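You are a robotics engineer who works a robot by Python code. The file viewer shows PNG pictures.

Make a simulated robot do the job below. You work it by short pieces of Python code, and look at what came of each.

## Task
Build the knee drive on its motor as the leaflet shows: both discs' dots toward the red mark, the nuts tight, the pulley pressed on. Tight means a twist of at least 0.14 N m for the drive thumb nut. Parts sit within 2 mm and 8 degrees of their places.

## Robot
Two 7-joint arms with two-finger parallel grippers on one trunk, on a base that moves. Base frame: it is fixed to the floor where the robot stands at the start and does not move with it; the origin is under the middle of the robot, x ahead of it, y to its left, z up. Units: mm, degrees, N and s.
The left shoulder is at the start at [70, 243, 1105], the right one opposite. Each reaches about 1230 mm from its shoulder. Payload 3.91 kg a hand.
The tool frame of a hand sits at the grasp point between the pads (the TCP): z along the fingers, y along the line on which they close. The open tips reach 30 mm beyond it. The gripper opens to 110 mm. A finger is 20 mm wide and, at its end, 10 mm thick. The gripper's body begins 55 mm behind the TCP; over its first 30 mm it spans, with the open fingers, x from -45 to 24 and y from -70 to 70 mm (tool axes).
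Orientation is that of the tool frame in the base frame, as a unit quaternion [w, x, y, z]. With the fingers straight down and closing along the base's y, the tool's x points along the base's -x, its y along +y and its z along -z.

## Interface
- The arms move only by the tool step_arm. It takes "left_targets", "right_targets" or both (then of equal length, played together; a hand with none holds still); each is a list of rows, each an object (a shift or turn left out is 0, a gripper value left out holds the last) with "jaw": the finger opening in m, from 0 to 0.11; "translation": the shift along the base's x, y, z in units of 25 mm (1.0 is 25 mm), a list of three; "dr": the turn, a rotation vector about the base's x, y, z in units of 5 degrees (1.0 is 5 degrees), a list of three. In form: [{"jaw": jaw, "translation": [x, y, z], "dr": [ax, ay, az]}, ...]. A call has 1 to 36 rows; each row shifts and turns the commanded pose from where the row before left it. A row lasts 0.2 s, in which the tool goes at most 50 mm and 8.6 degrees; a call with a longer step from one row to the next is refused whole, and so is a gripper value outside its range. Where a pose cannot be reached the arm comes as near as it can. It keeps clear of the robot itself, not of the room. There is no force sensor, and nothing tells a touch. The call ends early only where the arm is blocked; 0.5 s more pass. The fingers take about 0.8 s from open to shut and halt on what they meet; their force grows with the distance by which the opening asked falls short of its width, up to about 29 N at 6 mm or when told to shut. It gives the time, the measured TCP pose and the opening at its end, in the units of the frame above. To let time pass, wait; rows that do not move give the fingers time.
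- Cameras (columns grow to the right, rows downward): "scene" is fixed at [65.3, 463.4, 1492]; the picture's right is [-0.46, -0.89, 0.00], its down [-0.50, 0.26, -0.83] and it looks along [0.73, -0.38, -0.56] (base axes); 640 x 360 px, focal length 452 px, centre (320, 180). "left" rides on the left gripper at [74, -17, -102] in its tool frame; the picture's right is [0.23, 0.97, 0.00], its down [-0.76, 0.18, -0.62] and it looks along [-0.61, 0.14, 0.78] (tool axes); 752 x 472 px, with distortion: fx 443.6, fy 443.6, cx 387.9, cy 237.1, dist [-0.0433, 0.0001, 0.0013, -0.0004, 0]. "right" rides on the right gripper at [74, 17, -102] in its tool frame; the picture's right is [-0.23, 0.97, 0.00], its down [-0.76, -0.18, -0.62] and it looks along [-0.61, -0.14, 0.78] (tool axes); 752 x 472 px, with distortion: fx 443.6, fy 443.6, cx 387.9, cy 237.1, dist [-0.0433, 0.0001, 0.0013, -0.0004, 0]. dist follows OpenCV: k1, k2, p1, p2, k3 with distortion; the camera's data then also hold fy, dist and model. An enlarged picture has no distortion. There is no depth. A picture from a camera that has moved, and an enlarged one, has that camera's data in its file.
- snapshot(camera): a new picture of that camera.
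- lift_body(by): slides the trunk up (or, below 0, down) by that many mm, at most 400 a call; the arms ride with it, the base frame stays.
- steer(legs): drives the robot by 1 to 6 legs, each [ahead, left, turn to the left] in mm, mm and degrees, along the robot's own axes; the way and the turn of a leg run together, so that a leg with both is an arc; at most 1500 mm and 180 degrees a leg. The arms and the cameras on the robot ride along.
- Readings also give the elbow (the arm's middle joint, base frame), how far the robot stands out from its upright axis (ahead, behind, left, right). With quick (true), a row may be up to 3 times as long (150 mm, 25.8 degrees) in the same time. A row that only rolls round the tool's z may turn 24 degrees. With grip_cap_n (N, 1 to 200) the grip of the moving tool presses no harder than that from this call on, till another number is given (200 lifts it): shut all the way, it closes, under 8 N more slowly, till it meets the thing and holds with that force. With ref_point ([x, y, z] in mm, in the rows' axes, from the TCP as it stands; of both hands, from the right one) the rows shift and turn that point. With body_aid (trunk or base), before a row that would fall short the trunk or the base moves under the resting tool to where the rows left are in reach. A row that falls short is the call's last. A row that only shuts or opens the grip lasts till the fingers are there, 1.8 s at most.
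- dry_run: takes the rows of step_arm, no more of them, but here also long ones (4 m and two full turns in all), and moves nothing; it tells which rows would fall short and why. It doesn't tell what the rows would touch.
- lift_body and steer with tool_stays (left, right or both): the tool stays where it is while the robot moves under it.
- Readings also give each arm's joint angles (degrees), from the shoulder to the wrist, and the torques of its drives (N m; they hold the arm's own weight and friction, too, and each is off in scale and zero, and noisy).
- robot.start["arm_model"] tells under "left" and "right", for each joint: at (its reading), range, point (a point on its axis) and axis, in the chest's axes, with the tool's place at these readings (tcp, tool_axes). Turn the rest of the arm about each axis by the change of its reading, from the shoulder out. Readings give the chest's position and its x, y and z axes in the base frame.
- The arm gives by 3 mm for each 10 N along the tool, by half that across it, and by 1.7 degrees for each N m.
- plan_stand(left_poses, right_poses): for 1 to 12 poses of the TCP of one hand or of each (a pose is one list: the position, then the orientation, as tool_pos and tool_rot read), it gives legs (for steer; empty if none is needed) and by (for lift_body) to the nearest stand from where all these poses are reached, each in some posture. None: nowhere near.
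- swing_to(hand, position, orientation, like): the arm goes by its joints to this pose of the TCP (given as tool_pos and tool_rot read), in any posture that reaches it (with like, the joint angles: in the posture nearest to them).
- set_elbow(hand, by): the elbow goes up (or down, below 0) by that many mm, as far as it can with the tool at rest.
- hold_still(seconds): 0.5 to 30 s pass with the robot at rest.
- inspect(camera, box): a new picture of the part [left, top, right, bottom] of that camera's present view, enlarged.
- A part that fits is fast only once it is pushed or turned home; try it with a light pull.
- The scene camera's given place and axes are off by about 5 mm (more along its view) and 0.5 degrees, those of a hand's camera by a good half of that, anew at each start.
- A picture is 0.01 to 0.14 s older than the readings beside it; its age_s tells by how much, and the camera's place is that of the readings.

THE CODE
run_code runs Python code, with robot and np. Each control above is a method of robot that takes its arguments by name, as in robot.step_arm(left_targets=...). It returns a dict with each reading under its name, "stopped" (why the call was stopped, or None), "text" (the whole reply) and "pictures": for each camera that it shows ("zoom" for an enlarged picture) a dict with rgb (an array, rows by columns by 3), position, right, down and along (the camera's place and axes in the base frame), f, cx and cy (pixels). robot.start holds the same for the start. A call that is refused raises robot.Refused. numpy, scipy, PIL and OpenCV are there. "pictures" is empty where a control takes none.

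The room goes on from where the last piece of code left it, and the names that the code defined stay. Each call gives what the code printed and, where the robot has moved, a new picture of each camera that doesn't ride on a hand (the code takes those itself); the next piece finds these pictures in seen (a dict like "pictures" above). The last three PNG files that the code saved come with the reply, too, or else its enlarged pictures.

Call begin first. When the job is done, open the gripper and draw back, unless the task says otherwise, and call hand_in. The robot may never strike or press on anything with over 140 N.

Request:
begin()

```text
The code runs in /workdir/runs/start0.
time: 0.0
left_tool_pos: [796.7, 311.8, 1176.3]
left_tool_rot: [-0.002, 0.0, 1.0, 0.0]
left_width: 110.0
left_joint angles: [95.1, 47.9, -67.7, 93.9, -84.7, 115.4, -132.1]
left_joint torques: [42.69, -0.21, 16.12, 2.86, 0.6, 0.02, -0.15]
left_elbow: [455.2, 620.2, 1155.4]
right_tool_pos: [723.7, -261.9, 1219.6]
right_tool_rot: [0.001, 0.0, 1.0, 0.001]
right_width: 109.9
right_joint angles: [101.6, 48.3, -70.4, 102.1, -75.8, 115.3, -121.7]
right_joint torques: [43.61, -2.06, 19.36, -6.16, 0.01, 0.57, -0.34]
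right_elbow: [445.1, -622.6, 1195.2]
trunk travel left (down, up): [-550.0, 390.0]
robot x, y, heading: [-4.0, -3.3, 0.4]
stands out: [863.0, 270.0, 716.0, 716.0]
chest position: [10.8, 0.3, 1104.7]
chest axes: [[1.0, 0.0, -0.01], [0.0, 1.0, -0.0002], [0.01, 0.0002, 1.0]]
at 0 s; pictures: scene
```

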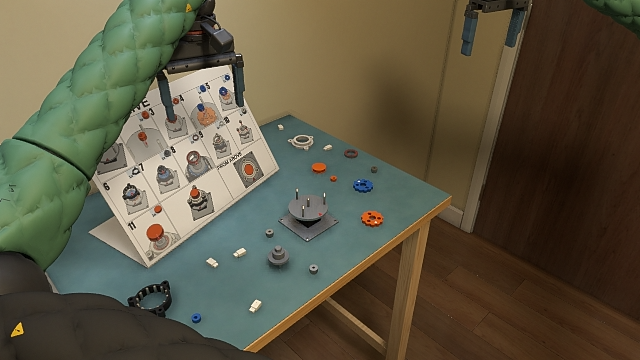

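```python
from PIL import Image
import cv2, json
print(robot.start.keys())
print(robot.start['arm_model'])
def save(p,name):
    Image.fromarray(np.asarray(p['rgb']).astype(np.uint8)).save(name)
r=robot.inspect(camera='scene',box=[80,50,290,270]); z=r['pictures']['zoom']; print({k:v for k,v in z.items() if k!='rgb'}, z['rgb'].shape); save(z,'a.png')
r=robot.snapshot(camera='left'); p=r['pictures']['left']; print({k:v for k,v in p.items() if k!='rgb'}); save(p,'b.png')
r=robot.snapshot(camera='right'); save(r['pictures']['right'],'c.png')
print(r['text'])
```

```text
dict_keys(['stopped', 'text', 'time', 'left_tool_pos', 'left_tool_rot', 'left_width', 'left_joint angles', 'left_joint torques', 'left_elbow', 'right_tool_pos', 'right_tool_rot', 'right_width', 'right_joint angles', 'right_joint torques', 'right_elbow', 'trunk travel left (down, up)', 'robot x, y, heading', 'stands out', 'chest position', 'chest axes', 'pictures', 'arm_model'])
{'left': {'at': [95.14, 47.86, -67.72, 93.93, -84.71, 115.38, -132.13], 'range': [[-66.0, 170.0], [-23.0, 147.0], [-147.0, 147.0], [2.0, 144.0], [-164.0, 164.0], [-115.0, 115.0], [-172.0, 172.0]], 'point': [[59.0, 155.7, 1.4], [59.0, 242.3, 1.4], [167.3, 362.6, 12.2], [444.0, 620.3, 54.1], [565.8, 539.1, 127.9], [768.8, 311.5, 277.2], [769.8, 311.5, 222.2]], 'axis': [[0.0, -1.0, -0.0002], [-0.0995, -0.0002, 0.995], [-0.6677, -0.7414, -0.0669], [0.3717, -0.2542, -0.8929], [-0.5978, 0.6703, -0.4397], [0.7415, 0.6708, 0.0145], [-0.019, -0.0006, 0.9998]], 'slides': [False, False, False, False, False, False, False], 'tcp': [772.4, 311.6, 87.2], 'tool_axes': [[-0.9998, 0.0001, -0.019], [0.0001, 1.0, 0.0006], [0.019, 0.0006, -0.9998]]}, 'right': {'at': [101.57, 48.27, -70.39, 102.08, -75.81, 115.32, -121.69], 'range': [[-66.0, 170.0], [-23.0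, 147.0], [-147.0, 147.0], [2.0, 144.0], [-164.0, 164.0], [-115.0, 115.0], [-172.0, 172.0]], 'point': [[59.0, -156.0, 1.3], [59.0, -242.7, 1.3], [164.5, -363.7, 24.0], [433.8, -623.0, 94.7], [536.8, -522.3, 173.1], [695.2, -261.2, 321.3], [696.2, -261.2, 266.3]], 'axis': [[0.0, -1.0, -0.0002], [0.2104, 0.0002, -0.9776], [0.6508, -0.7463, 0.1399], [-0.4431, -0.2236, 0.8681], [0.4667, 0.7693, 0.4363], [-0.8507, 0.5254, -0.0165], [0.0191, -0.0004, -0.9998]], 'slides': [False, False, False, False, False, False, False], 'tcp': [698.8, -261.2, 131.3], 'tool_axes': [[-0.9998, 0.0, -0.0191], [0.0001, 1.0, -0.0004], [0.0191, -0.0004, -0.9998]]}}
{'position': array([  65.3,  463.4, 1492. ]), 'right': array([-0.4598, -0.888 ,  0.    ]), 'down': array([-0.4987,  0.2582, -0.8274]), 'along': array([ 0.7348, -0.3804, -0.5616]), 'f': 740.5, 'cx': 523.6, 'cy': 212.7, 'age_s': 0.084} (360, 640, 3)
{'position': array([ 723.3,  296.4, 1277.9]), 'right': array([-0.2278,  0.9737,  0.0015]), 'down': array([0.7617, 0.1772, 0.6233]), 'along': array([ 0.6066,  0.143 , -0.7821]), 'f': 443.6, 'cx': 387.9, 'cy': 237.1, 'fy': 443.6, 'dist': array([-0.0433,  0.0001,  0.0013, -0.0004,  0.    ]), 'model': 'radial', 'age_s': 0.077}
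taken
at 0 s; pictures: a.png, b.png, c.png
```

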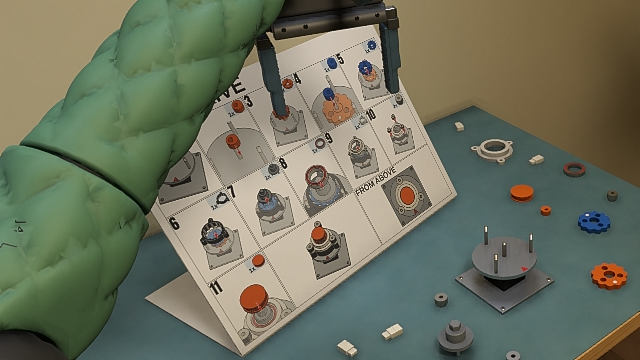

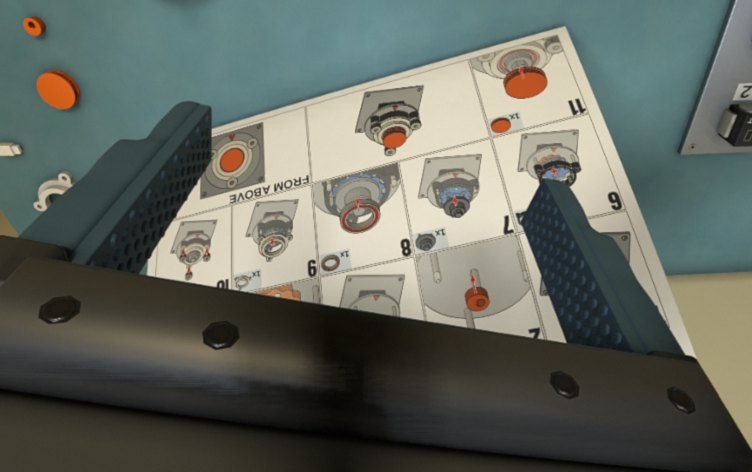

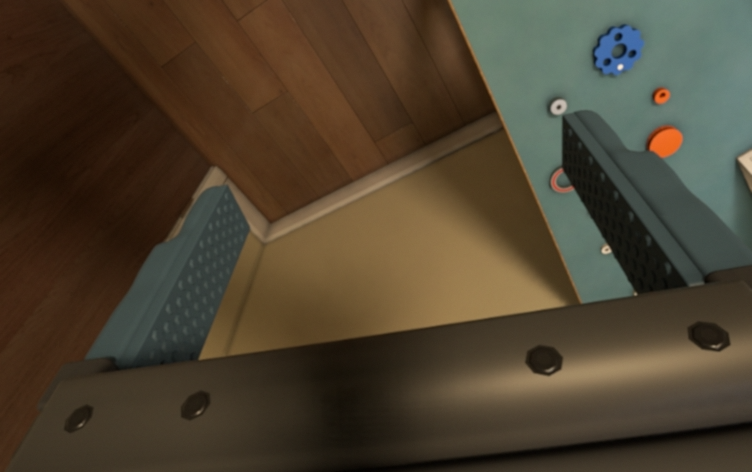

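```python
from scipy.spatial.transform import Rotation as R
import time
def ray(p,u,v):
    if 'dist' in p and p['dist'] is not None and np.any(np.asarray(p['dist'])!=0):
        K=np.array([[p['f'],0,p['cx']],[0,p.get('fy',p['f']),p['cy']],[0,0,1]])
        x,y=cv2.undistortPoints(np.array([[[u,v]]],float),K,np.asarray(p['dist'],float))[0,0]
    else:
        x=(u-p['cx'])/p['f']; y=(v-p['cy'])/p['f']
    d=np.asarray(p['along'])+x*np.asarray(p['right'])+y*np.asarray(p['down'])
    return np.asarray(p['position'],float), d/np.linalg.norm(d)
def onz(p,u,v,z):
    o,d=ray(p,u,v); return o+d*(z-o[2])/d[2]
def proj(p,X):
    X=np.atleast_2d(np.asarray(X,float))-np.asarray(p['position'])
    c=np.stack([X@p['right'],X@p['down'],X@p['along']],1)
    x=c[:,0]/c[:,2]; y=c[:,1]/c[:,2]
    if 'dist' in p and p['dist'] is not None:
        k1,k2,p1,p2,k3=p['dist']; r2=x*x+y*y; f=1+k1*r2+k2*r2**2+k3*r2**3
        x,y=x*f+2*p1*x*y+p2*(r2+2*x*x), y*f+p1*(r2+2*y*y)+2*p2*x*y
    return np.stack([p['f']*x+p['cx'],p.get('fy',p['f'])*y+p['cy']],1)
def tri(obs):
    A=np.zeros((3,3));b=np.zeros(3);rs=[]
    for p,u,v in obs:
        o,d=ray(p,u,v);M=np.eye(3)-np.outer(d,d);A+=M;b+=M@o;rs.append((o,M))
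    X=np.linalg.solve(A,b); return X,[round(float(np.linalg.norm(M@(X-o))),2) for o,M in rs]
np.set_printoptions(precision=2,suppress=True,linewidth=160)
S0=robot.start['pictures']['scene']; PL0=p; PR0=r['pictures']['right']
print(tri([(S0,363,186),(PR0,618,50)]))
print(tri([(S0,319,167),(PR0,666,142),(PL0,58,90)]))
print(tri([(S0,334,178),(PR0,661,96),(PL0,34,27)]))
X,_=tri([(S0,334,178),(PR0,661,96),(PL0,34,27)])
zt=X[2]-8
for n,(u,v) in dict(corner=(452,196),far=(288,114),edge=(245,349),motor=(309,222),ring=(150,298),leafL=(148,267),leafR=(279,169),leafB=(89,232),out=(277,260),orange=(372,219),bluecam=(196,318)).items(): print(n,onz(S0,u,v,zt))
r=robot.inspect(camera='scene',box=[260,110,420,250]); save(r['pictures']['zoom'],'a.png')
r=robot.inspect(camera='scene',box=[120,210,340,340]); save(r['pictures']['zoom'],'b.png')
```

```text
(array([824.29, -46.71, 858.75]), [1.5, 1.5])
(array([941.56,  15.53, 862.55]), [3.06, 1.1, 3.39])
(array([884.44,   3.45, 859.35]), [3.37, 1.22, 3.11])
corner [ 697.47 -220.03  851.35]
far [1285.89  -52.79  851.35]
edge [525.03 362.75 851.35]
motor [767.46 127.37 851.35]
ring [706.06 480.33 851.35]
leafL [788.63 469.43 851.35]
leafR [998.3  101.1  851.35]
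leafB [955.25 563.49 851.35]
out [690.06 236.81 851.35]
orange [712.09  -2.42 851.35]
bluecam [623.13 417.5  851.35]
at 0 s; pictures: a.png, b.png
```

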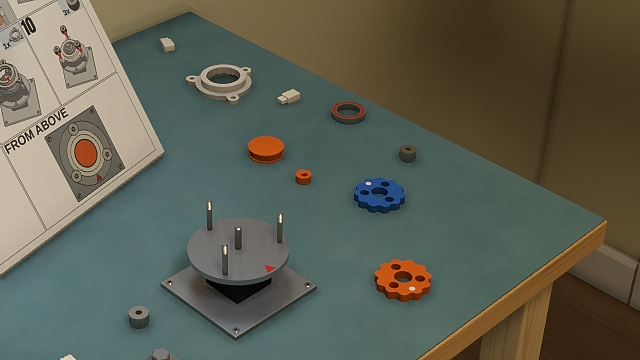

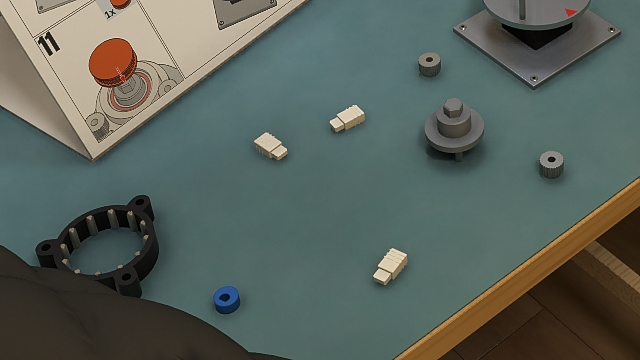

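```python
ST={'r':robot.start}
def upd(r):
    if 'left_tool_pos' in r: ST['r']=r
    if r.get('stopped'): print('STOPPED:',r['stopped'])
    return r
def q2R(q): return R.from_quat([q[1],q[2],q[3],q[0]])
def R2q(r): q=r.as_quat(); return [float(q[3]),float(q[0]),float(q[1]),float(q[2])]
def pose(h): r=ST['r']; return np.array(r[h+'_tool_pos'],float), q2R(r[h+'_tool_rot'])
DOWN=q2R([0,0,1,0])
def Rz(a): return R.from_euler('z',a,degrees=True)
def yawR(a): return Rz(a)*DOWN
def yaw_of(Rr):
    y=Rr.apply([0,1,0]); return np.degrees(np.arctan2(-y[0],y[1]))
def rows_to(p0,R0,p1,R1,v=40,w=8,jaw=None):
    d=np.asarray(p1,float)-p0; rv=np.degrees((R1*R0.inv()).as_rotvec())
    n=max(1,int(np.ceil(np.linalg.norm(d)/v)),int(np.ceil(np.linalg.norm(rv)/w)))
    rows=[{'translation':(d/n/25).tolist(),'dr':(rv/n/5).tolist()} for i in range(n)]
    if jaw is not None: rows[0]['jaw']=jaw/1000
    return rows
def play(h,rows,**kw):
    for i in range(0,len(rows),36):
        r=upd(robot.step_arm(**{h+'_targets':rows[i:i+36]},**kw))
        if r.get('stopped'): break
    return r
def show(h):
    p,Rr=pose(h); r=ST['r']; z=Rr.apply([0,0,1])
    print(h,'t',r['time'],p,'yaw %.1f'%yaw_of(Rr),'zax',np.round(z,3).tolist(),'w',r[h+'_width'],'J',r[h+'_joint angles'])
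def move(h,p1=None,R1=None,v=40,w=8,jaw=None,quiet=False,**kw):
    p0,R0=pose(h)
    if p1 is None:p1=p0
    if R1 is None:R1=R0
    r=play(h,rows_to(p0,R0,p1,R1,v,w,jaw),**kw)
    if not quiet: show(h)
    return r
def snap(c):
    r=robot.snapshot(camera=c); return r['pictures'][c]
def zoom(c,box):
    r=robot.inspect(camera=c,box=[int(round(b)) for b in box]); return r['pictures']['zoom']
def save(p,name,flip=False,s=1):
    a=np.asarray(p['rgb'] if isinstance(p,dict) else p).astype(np.uint8)
    if flip:a=a[::-1,::-1]
    if s!=1:a=cv2.resize(a,None,fx=s,fy=s,interpolation=cv2.INTER_CUBIC)
    Image.fromarray(a).save(name)
Rl=Rz(28)*R.from_euler('y',-40,degrees=True)*DOWN
print(Rl.apply([0,0,1]),Rl.apply([-0.61,0.14,0.78]))
p0,R0=pose('left')
rows=rows_to(p0,R0,[640,170,1200],R0)
print(robot.dry_run(left_targets=rows)['text'])
r=move('left',[640,170,1200])
print(r['text'])
save(snap('left'),'a.png',True)
```

```text
[ 0.57  0.3  -0.77] [ 0.79  0.58 -0.21]
every row is in reach
left t 2.4 [ 639.3  171.4 1199.5] yaw -0.0 zax [-0.004, 0.0, -1.0] w 110.0 J [113.4, 47.1, -84.8, 113.8, -66.3, 103.3, -109.8]
time: 2.4
left_tool_pos: [639.3, 171.4, 1199.5]
left_tool_rot: [-0.002, 0.0, 1.0, 0.0]
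left_width: 110.0
left_joint angles: [113.4, 47.1, -84.8, 113.8, -66.3, 103.3, -109.8]
left_joint torques: [34.49, -7.17, 15.83, -1.92, 0.52, -0.22, 0.07]
left_elbow: [432.2, 614.0, 1265.2]
right_tool_pos: [722.8, -262.1, 1220.6]
right_tool_rot: [0.0, 0.0, 1.0, 0.001]
right_width: 109.9
right_joint angles: [101.5, 48.3, -70.4, 102.0, -75.9, 115.3, -121.8]
right_joint torques: [43.09, -2.56, 19.42, -6.83, 0.01, 0.41, -0.4]
right_elbow: [445.1, -622.6, 1195.2]
left joints allow a turn about the tool's z of: [60.0, -310.0]
trunk travel left (down, up): [-550.0, 390.0]
robot x, y, heading: [-4.0, -3.3, 0.4]
stands out: [788.0, 270.0, 695.0, 717.0]
chest position: [10.1, -0.7, 1105.2]
chest axes: [[1.0, -0.0001, -0.0093], [0.0001, 1.0, 0.0004], [0.0093, -0.0004, 1.0]]
at 2 s; pictures: scene, a.png
```

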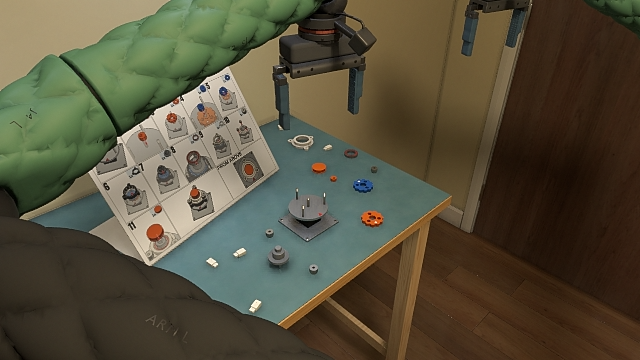

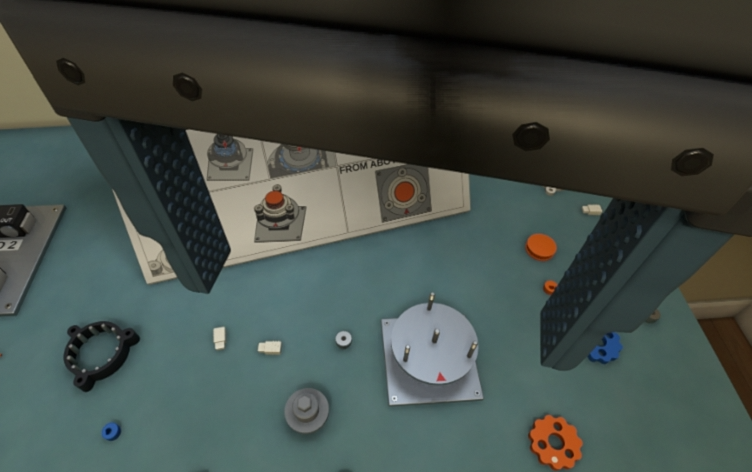

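```python
PL1=snap('left')
Rl=Rz(20)*R.from_euler('y',-42,degrees=True)*DOWN
r=move('left',[700,200,1130],Rl)
p=snap('left');save(p,'a.png',True)
```

```text
left t 4.0 [ 698.2  200.6 1131.7] yaw 20.1 zax [0.628, 0.232, -0.742] w 110.0 J [112.8, 50.0, -93.9, 126.7, -112.8, 96.0, -86.6]
at 4 s; pictures: scene, a.png
```

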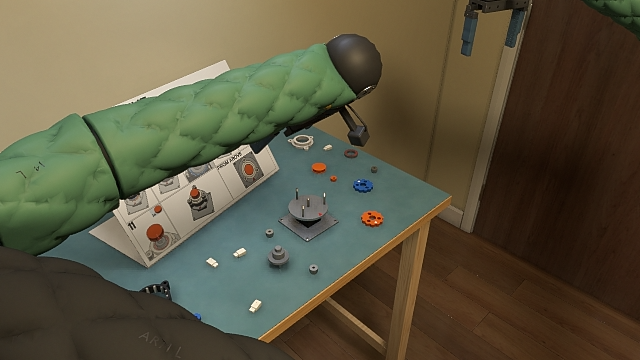

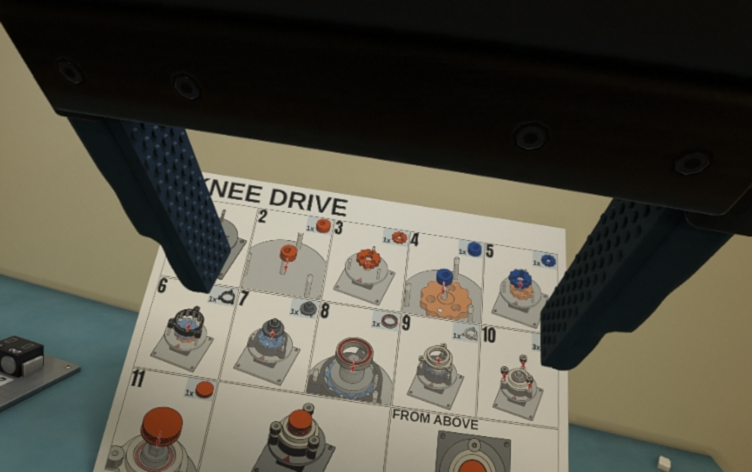

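```python
def zoomf(c,box):  # box in flipped-image coordinates
    l,t,r_,b=box
    return zoom(c,[752-r_,472-b,752-l,472-t])
z=zoomf('left',[230,200,410,320]);print(z['rgb'].shape);save(z,'a.png',True,1.5)
z=zoomf('left',[395,222,575,342]);save(z,'b.png',True,1.5)
z=zoomf('left',[140,270,320,390]);save(z,'c.png',True,1.5)
```

```text
(472, 752, 3)
at 4 s; pictures: a.png, b.png, c.png
```

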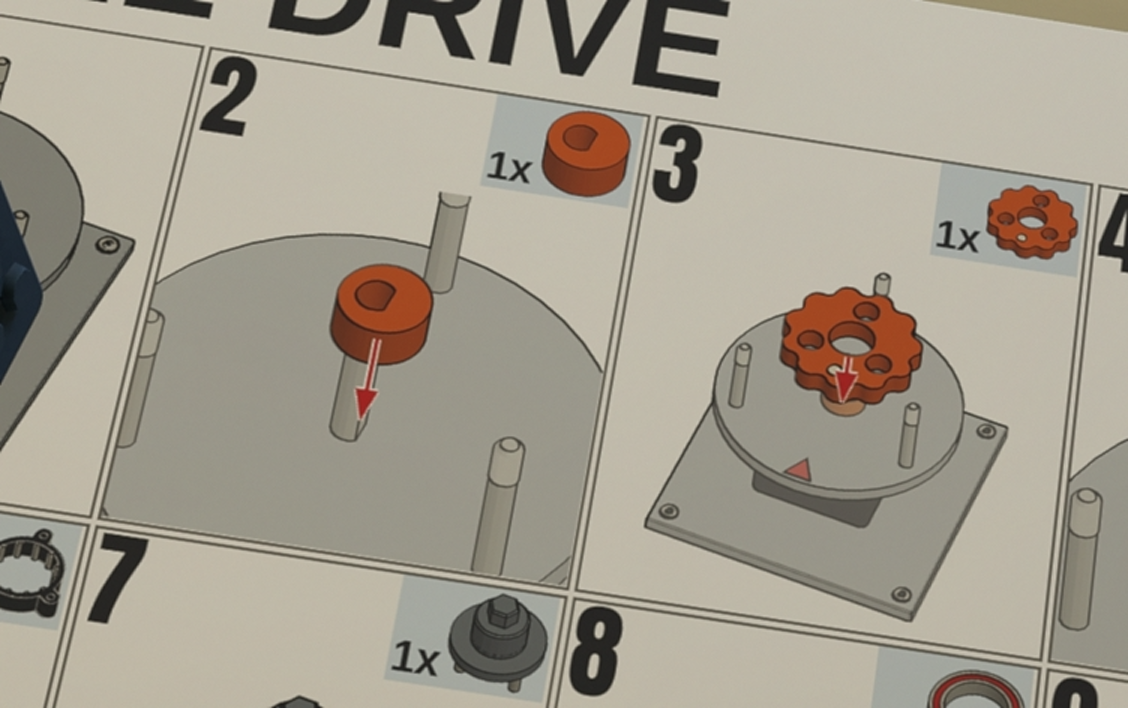

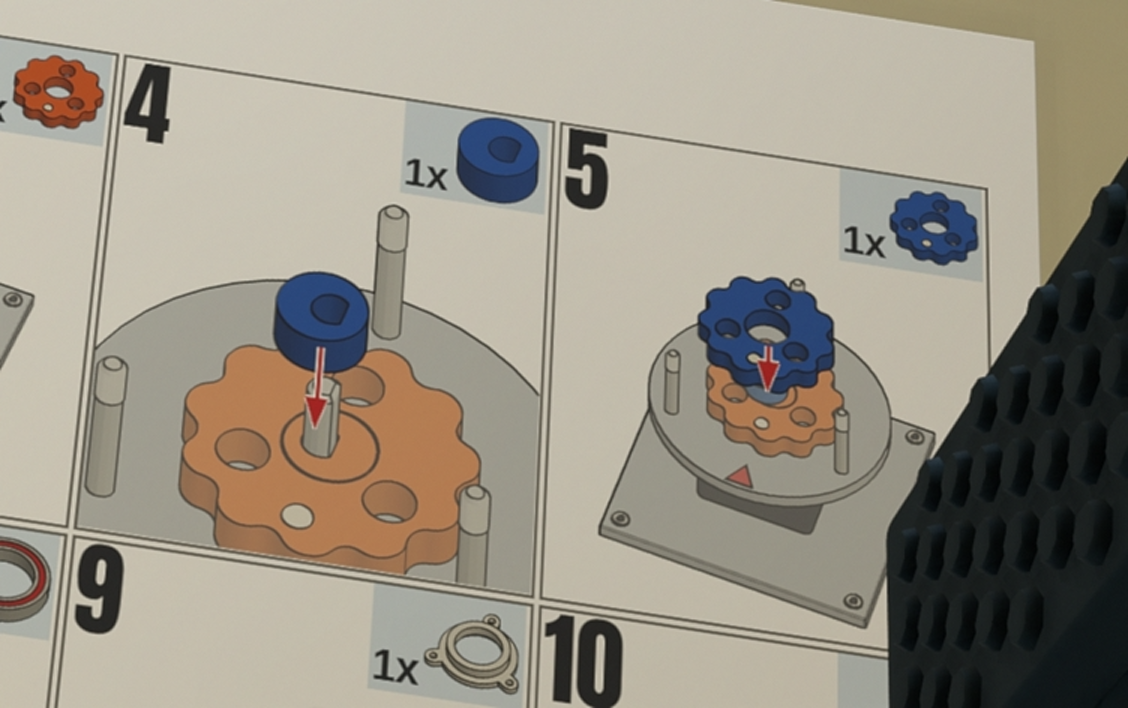

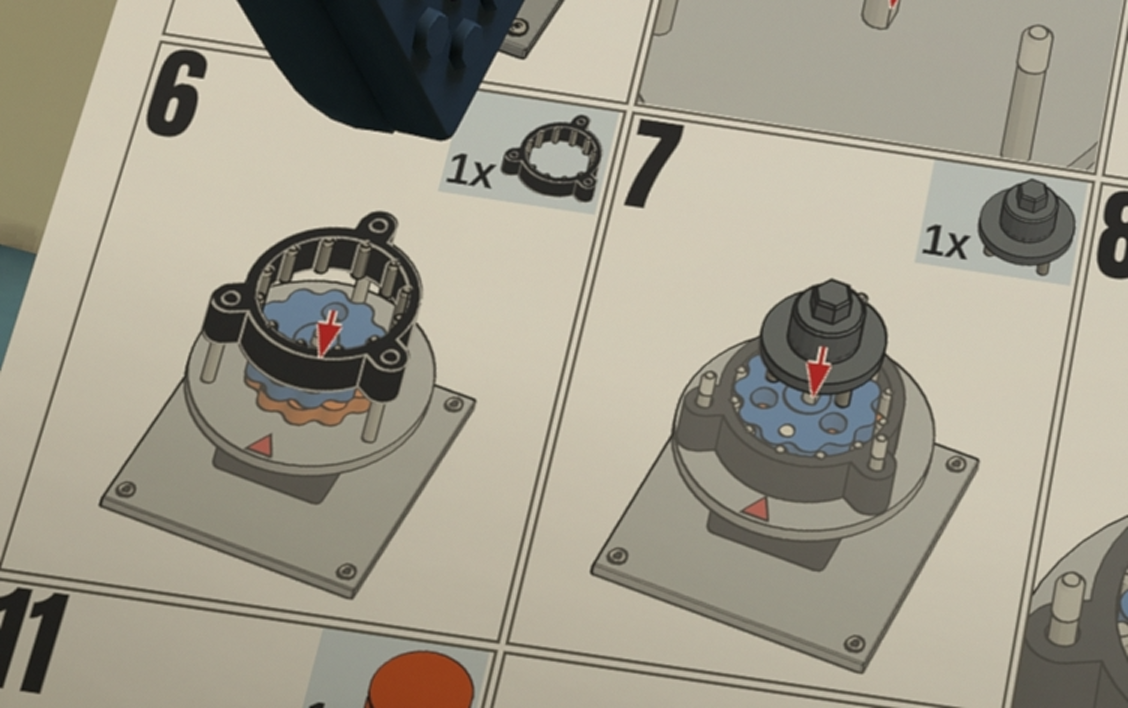

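```python
z=zoomf('left',[300,295,480,415]);save(z,'a.png',True,1.5)
z=zoomf('left',[395,310,575,430]);save(z,'b.png',True,1.5)
z=zoomf('left',[95,352,355,472]);save(z,'c.png',True,1.5)
```

```text
at 4 s; pictures: a.png, b.png, c.png
```

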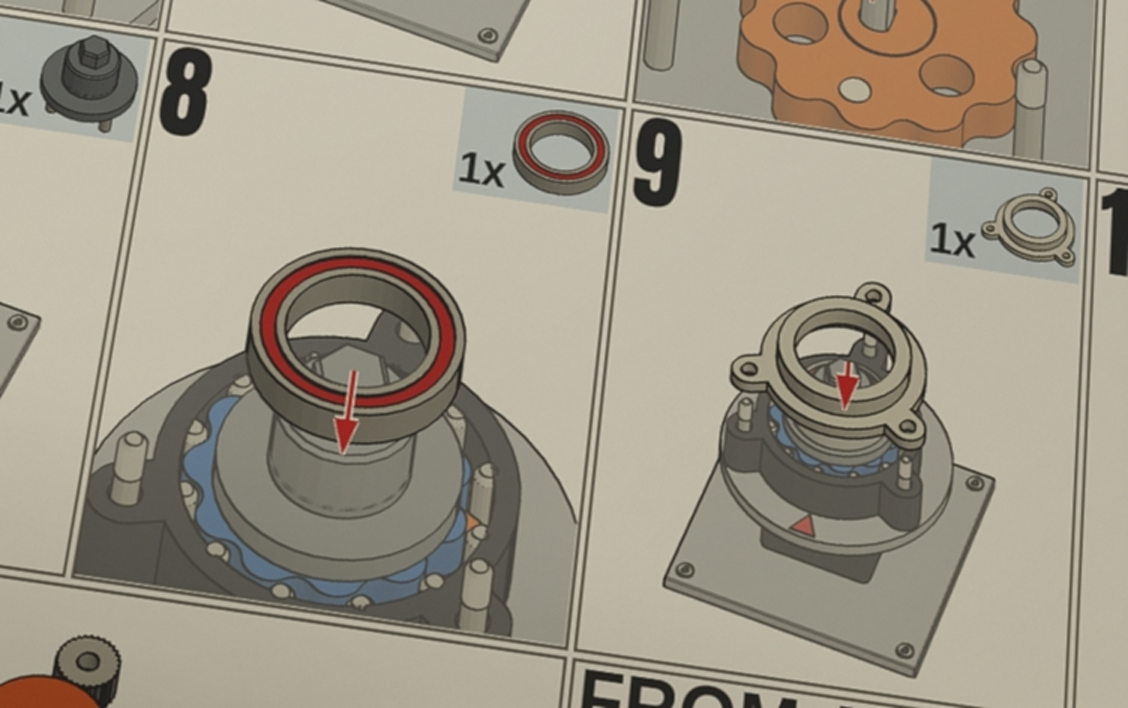

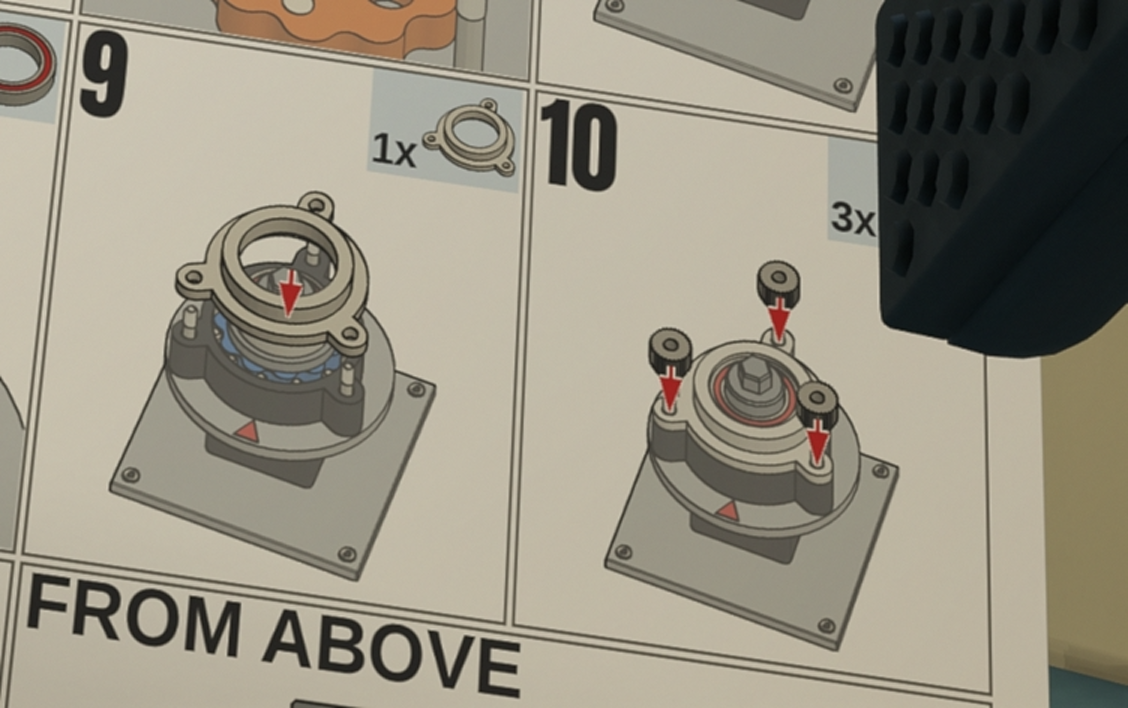

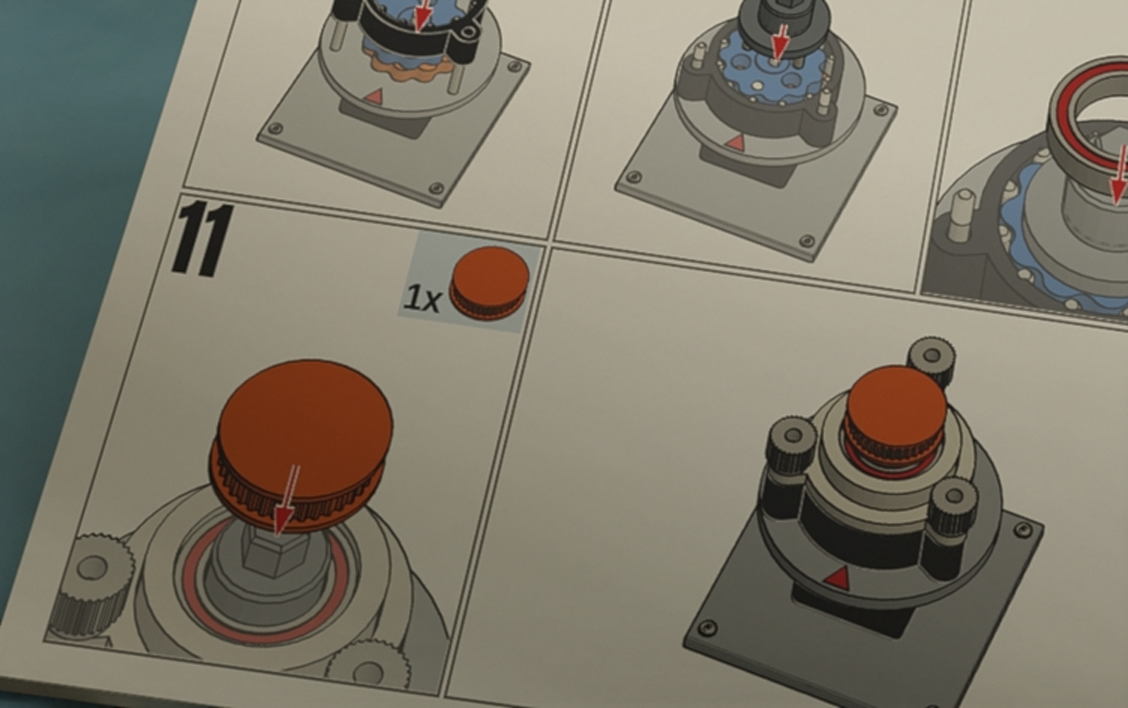

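```python
r=move('left',[670,200,1110],Rz(24)*R.from_euler('y',-35,degrees=True)*DOWN)
p=snap('left');save(p,'a.png',True)
```

```text
left t 4.8 [ 670.7  199.2 1109.3] yaw 24.0 zax [0.528, 0.232, -0.817] w 110.0 J [111.8, 50.3, -93.7, 128.1, -106.3, 97.9, -81.2]
at 5 s; pictures: scene, a.png
```

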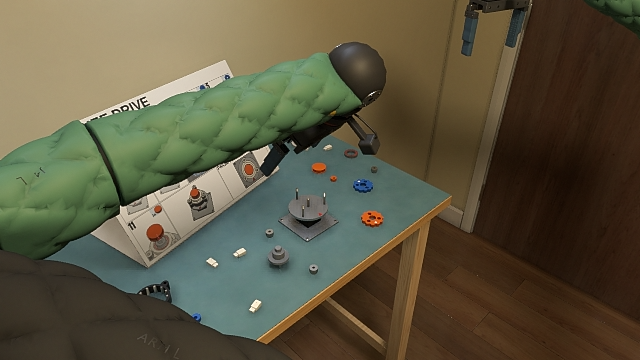

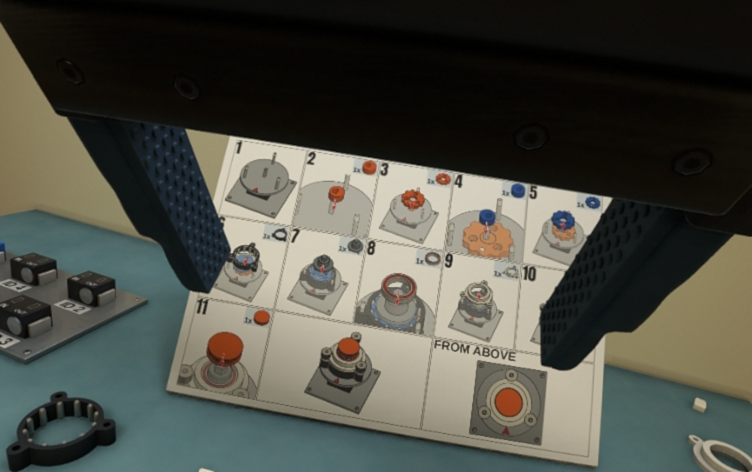

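```python
z=zoomf('left',[220,135,380,235]);save(z,'a.png',True,1.5)
z=zoomf('left',[420,335,610,460]);save(z,'b.png',True,1.5)
z=zoomf('left',[270,315,430,420]);save(z,'c.png',True,1.5)
```

```text
at 5 s; pictures: a.png, b.png, c.png
```

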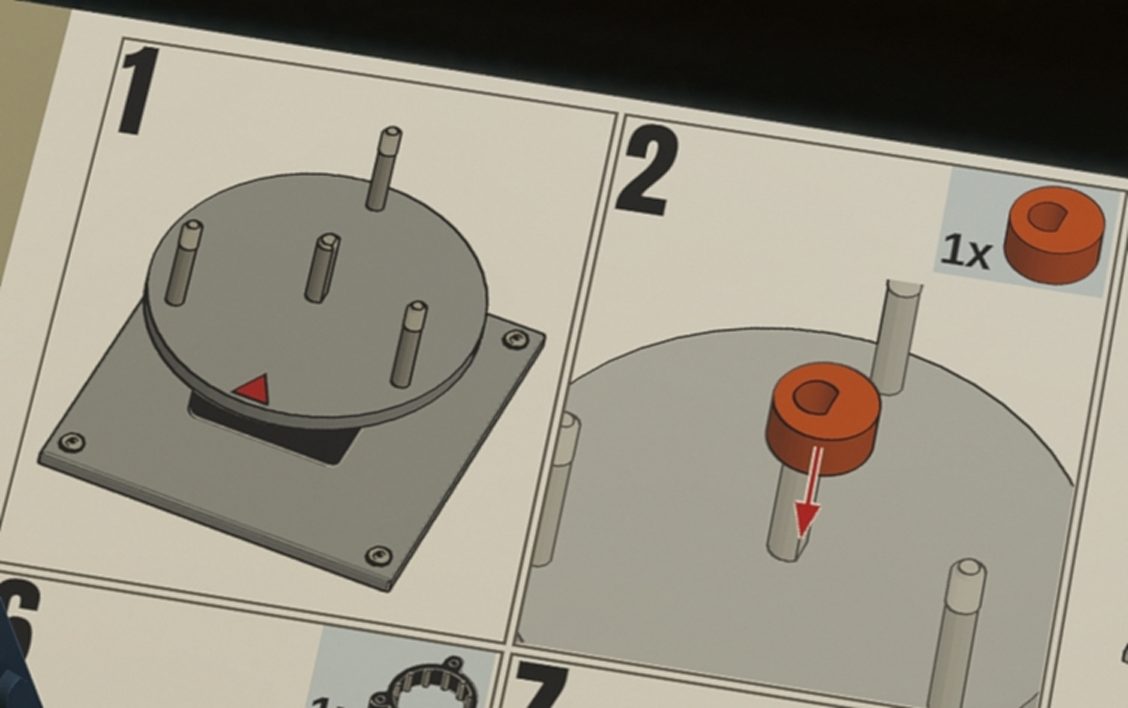

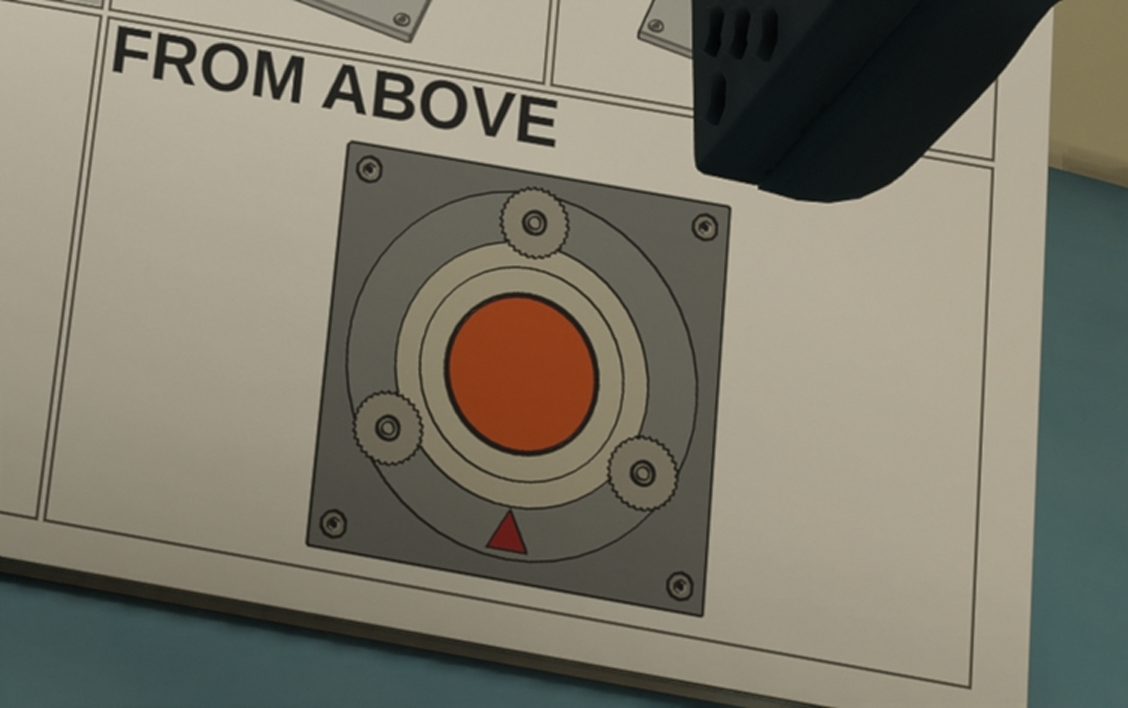

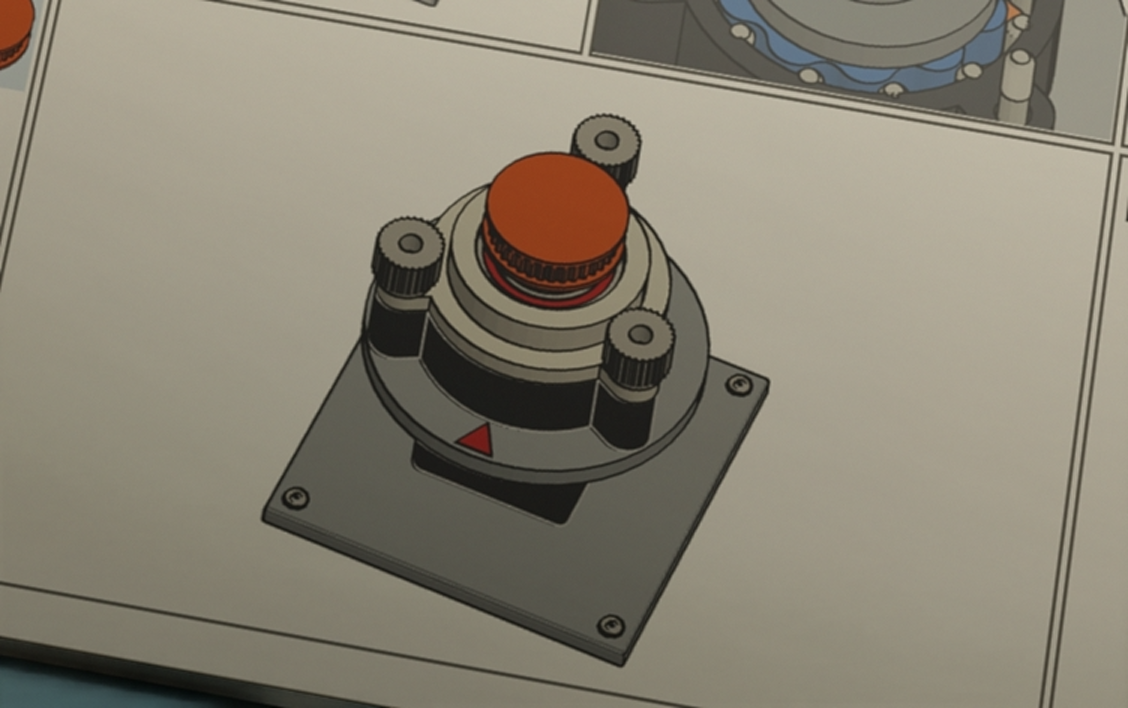

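```python
r=move('left',[700,140,1100],yawR(0))
r=move('left',[790,135,1010],yawR(0))
p=snap('left');save(p,'a.png',True)
print(proj(p,[767,127,900]))
```

```text
left t 7.0 [ 699.2  138.2 1099.9] yaw -0.1 zax [0.004, -0.0, -1.0] w 110.0 J [106.4, 43.3, -88.6, 110.6, -75.0, 97.2, -111.8]
left t 8.4 [ 789.8  136.  1011.4] yaw -0.2 zax [-0.006, 0.004, -1.0] w 110.0 J [99.9, 39.1, -92.1, 100.2, -82.1, 92.8, -119.0]
[[378.11  30.84]]
at 8 s; pictures: scene, a.png
```

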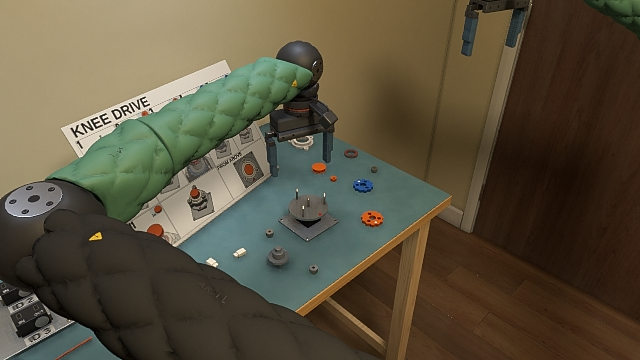

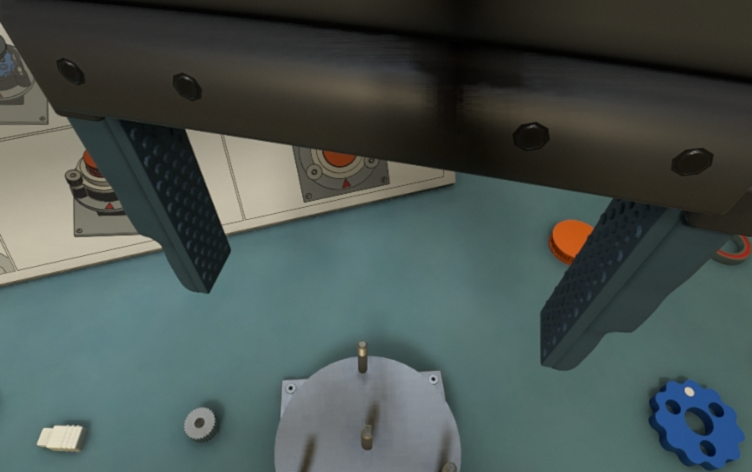

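```python
CAM={'left':np.array([74,-17,-102.]),'right':np.array([74,17,-102.])}
def lookpose(h,X,yaw,tilt,dist,off=24):
    # tilt>0: fingers lean back toward the camera side, so the camera looks more straight down
    s=1 if h=='left' else -1
    a=np.radians(off); d=np.array([-np.sin(a)*0.974,s*np.sin(a)*0.228,np.cos(a)])
    Rr=Rz(yaw)*R.from_euler('y',tilt,degrees=True)*DOWN
    return np.asarray(X,float)-Rr.apply(CAM[h]+dist*d),Rr
def zoom_at(h,X,half=60,ref=None):
    p=ref if ref is not None else snap(h)
    u,v=proj(p,X)[0]
    W,H=(640,360) if h=='scene' else (752,472)
    hw=half*W/H
    u=min(max(u,hw),W-hw); v=min(max(v,half),H-half)
    z=zoom(h,[u-hw,v-half,u+hw,v+half]); z['hand']=h
    if h!='scene': z['tool']=pose(h)
    return z
M0=np.array([767,127,890.])
VIEWS=[]
def view(h,X,yaw,tilt,dist,half=125,off=24):
    P,Rr=lookpose(h,X,yaw,tilt,dist,off)
    move(h,P,Rr)
    p=snap(h); p['hand']=h;p['tool']=pose(h)
    z=zoom_at(h,X,half,p)
    return p,z
for i,(yw,tl) in enumerate([(0,0),(0,22),(-45,0)]):
    p,z=view('left',M0,yw,tl,230); VIEWS.append((p,z)); save(z,'abc'[i]+'.png',True,1.5)
print({k:v for k,v in z.items() if k!='rgb'})
print({k:v for k,v in p.items() if k!='rgb'})
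```

```text
left t 10.0 [751.  121.8 997.7] yaw 0.3 zax [0.002, 0.002, -1.0] w 110.0 J [99.3, 40.2, -92.3, 106.2, -82.8, 91.3, -113.6]
left t 11.8 [792.3 121.9 996. ] yaw 0.1 zax [-0.377, -0.006, -0.926] w 110.0 J [97.7, 33.8, -92.8, 89.0, -65.4, 103.4, -122.5]
left t 14.2 [750.  136.2 997.8] yaw -45.2 zax [0.004, 0.0, -1.0] w 110.0 J [96.6, 41.6, -88.6, 106.7, -84.3, 93.7, -159.9]
{'position': array([ 686. ,  177.2, 1099.7]), 'right': array([0.53, 0.85, 0.  ]), 'down': array([ 0.66, -0.41,  0.63]), 'along': array([ 0.53, -0.33, -0.78]), 'f': 816.9, 'cx': 375.3, 'cy': 447.7, 'age_s': 0.102, 'hand': 'left', 'tool': (array([750. , 136.2, 997.8]), Rotation.from_matrix(array([[-0.7 ,  0.71,  0.  ],
                            [ 0.71,  0.7 ,  0.  ],
                            [-0.  ,  0.  , -1.  ]])))}
{'position': array([ 686. ,  177.2, 1099.7]), 'right': array([0.53, 0.85, 0.  ]), 'down': array([ 0.66, -0.41,  0.63]), 'along': array([ 0.53, -0.33, -0.78]), 'f': 443.6, 'cx': 387.9, 'cy': 237.1, 'fy': 443.6, 'dist': array([-0.04,  0.  ,  0.  , -0.  ,  0.  ]), 'model': 'radial', 'age_s': 0.102, 'hand': 'left', 'tool': (array([750. , 136.2, 997.8]), Rotation.from_matrix(array([[-0.7 ,  0.71,  0.  ],
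                            [ 0.71,  0.7 ,  0.  ],
                            [-0.  ,  0.  , -1.  ]])))}
at 14 s; pictures: scene, a.png, b.png, c.png
```

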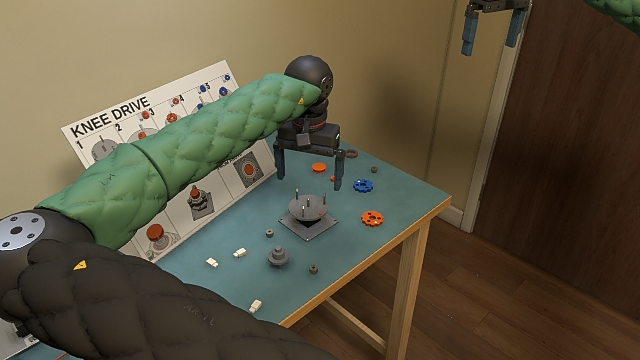

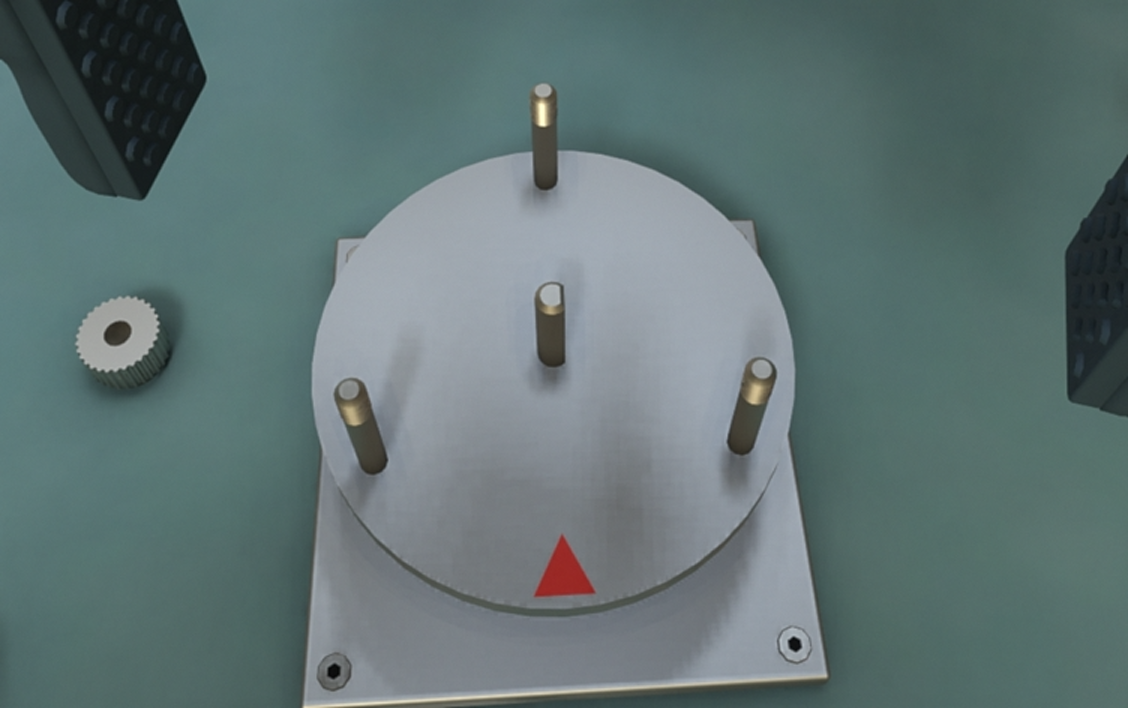

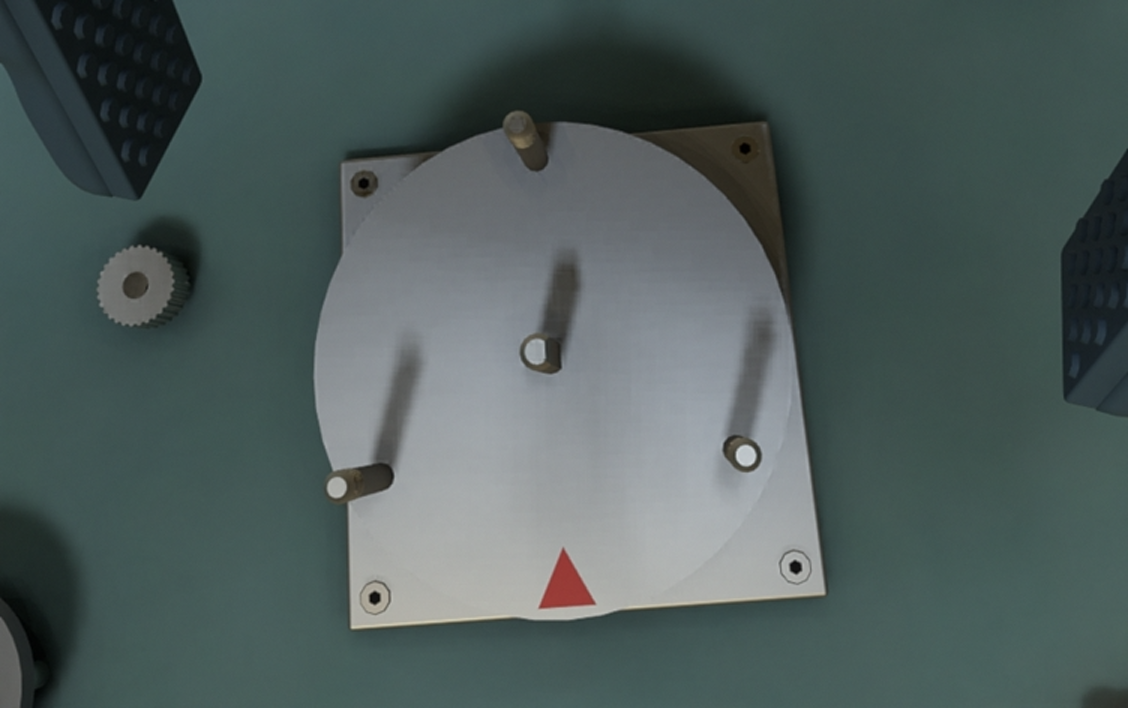

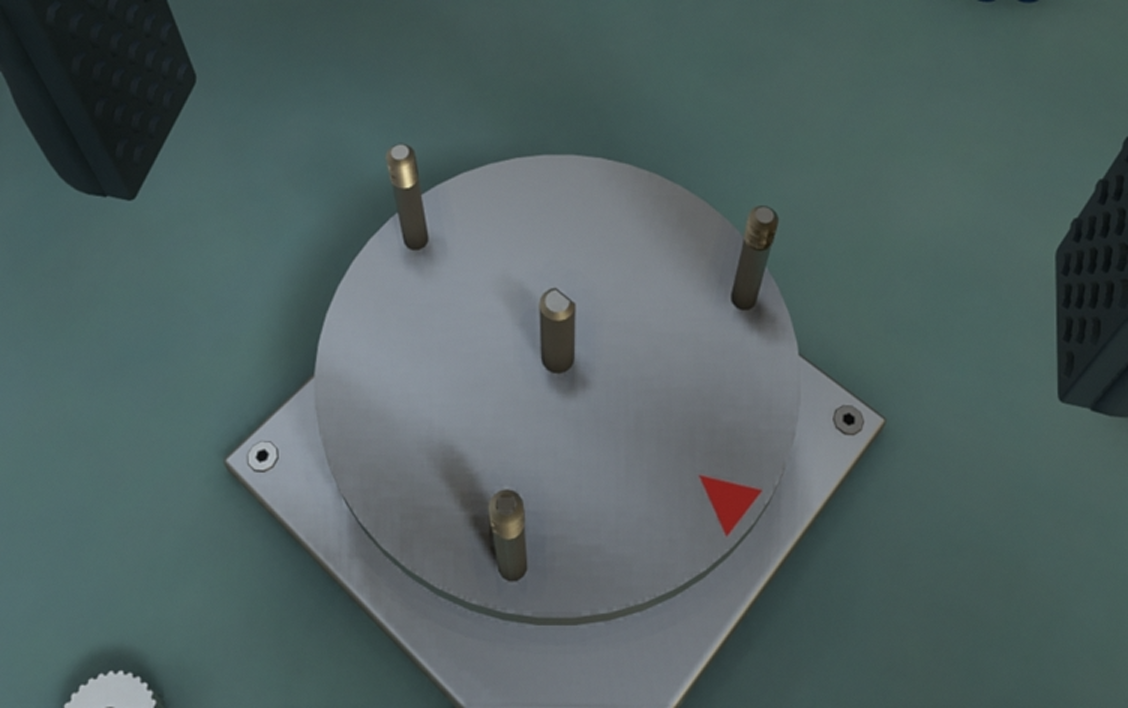

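```python
for i,(yw,tl,ds) in enumerate([(30,-25,240),(90,0,230),(170,0,230)]):
    p,z=view('left',M0,yw,tl,ds); VIEWS.append((p,z)); save(z,'abc'[i]+'.png',True,1.5)
```

```text
left t 16.7 [710.1  88.6 987.8] yaw 30.4 zax [0.365, 0.213, -0.906] w 110.0 J [99.6, 37.0, -93.4, 118.8, -106.1, 97.3, -69.5]
left t 18.9 [771.5 111.  997.5] yaw 90.0 zax [-0.001, -0.001, -1.0] w 110.0 J [94.1, 38.0, -84.9, 102.7, -85.6, 96.3, -24.9]
left t 21.5 [ 783.1  128.6 1000.6] yaw 169.9 zax [0.007, 0.009, -1.0] w 110.0 J [94.7, 38.8, -86.1, 101.4, -85.9, 95.9, 52.8]
at 21 s; pictures: scene, a.png, b.png, c.png
```

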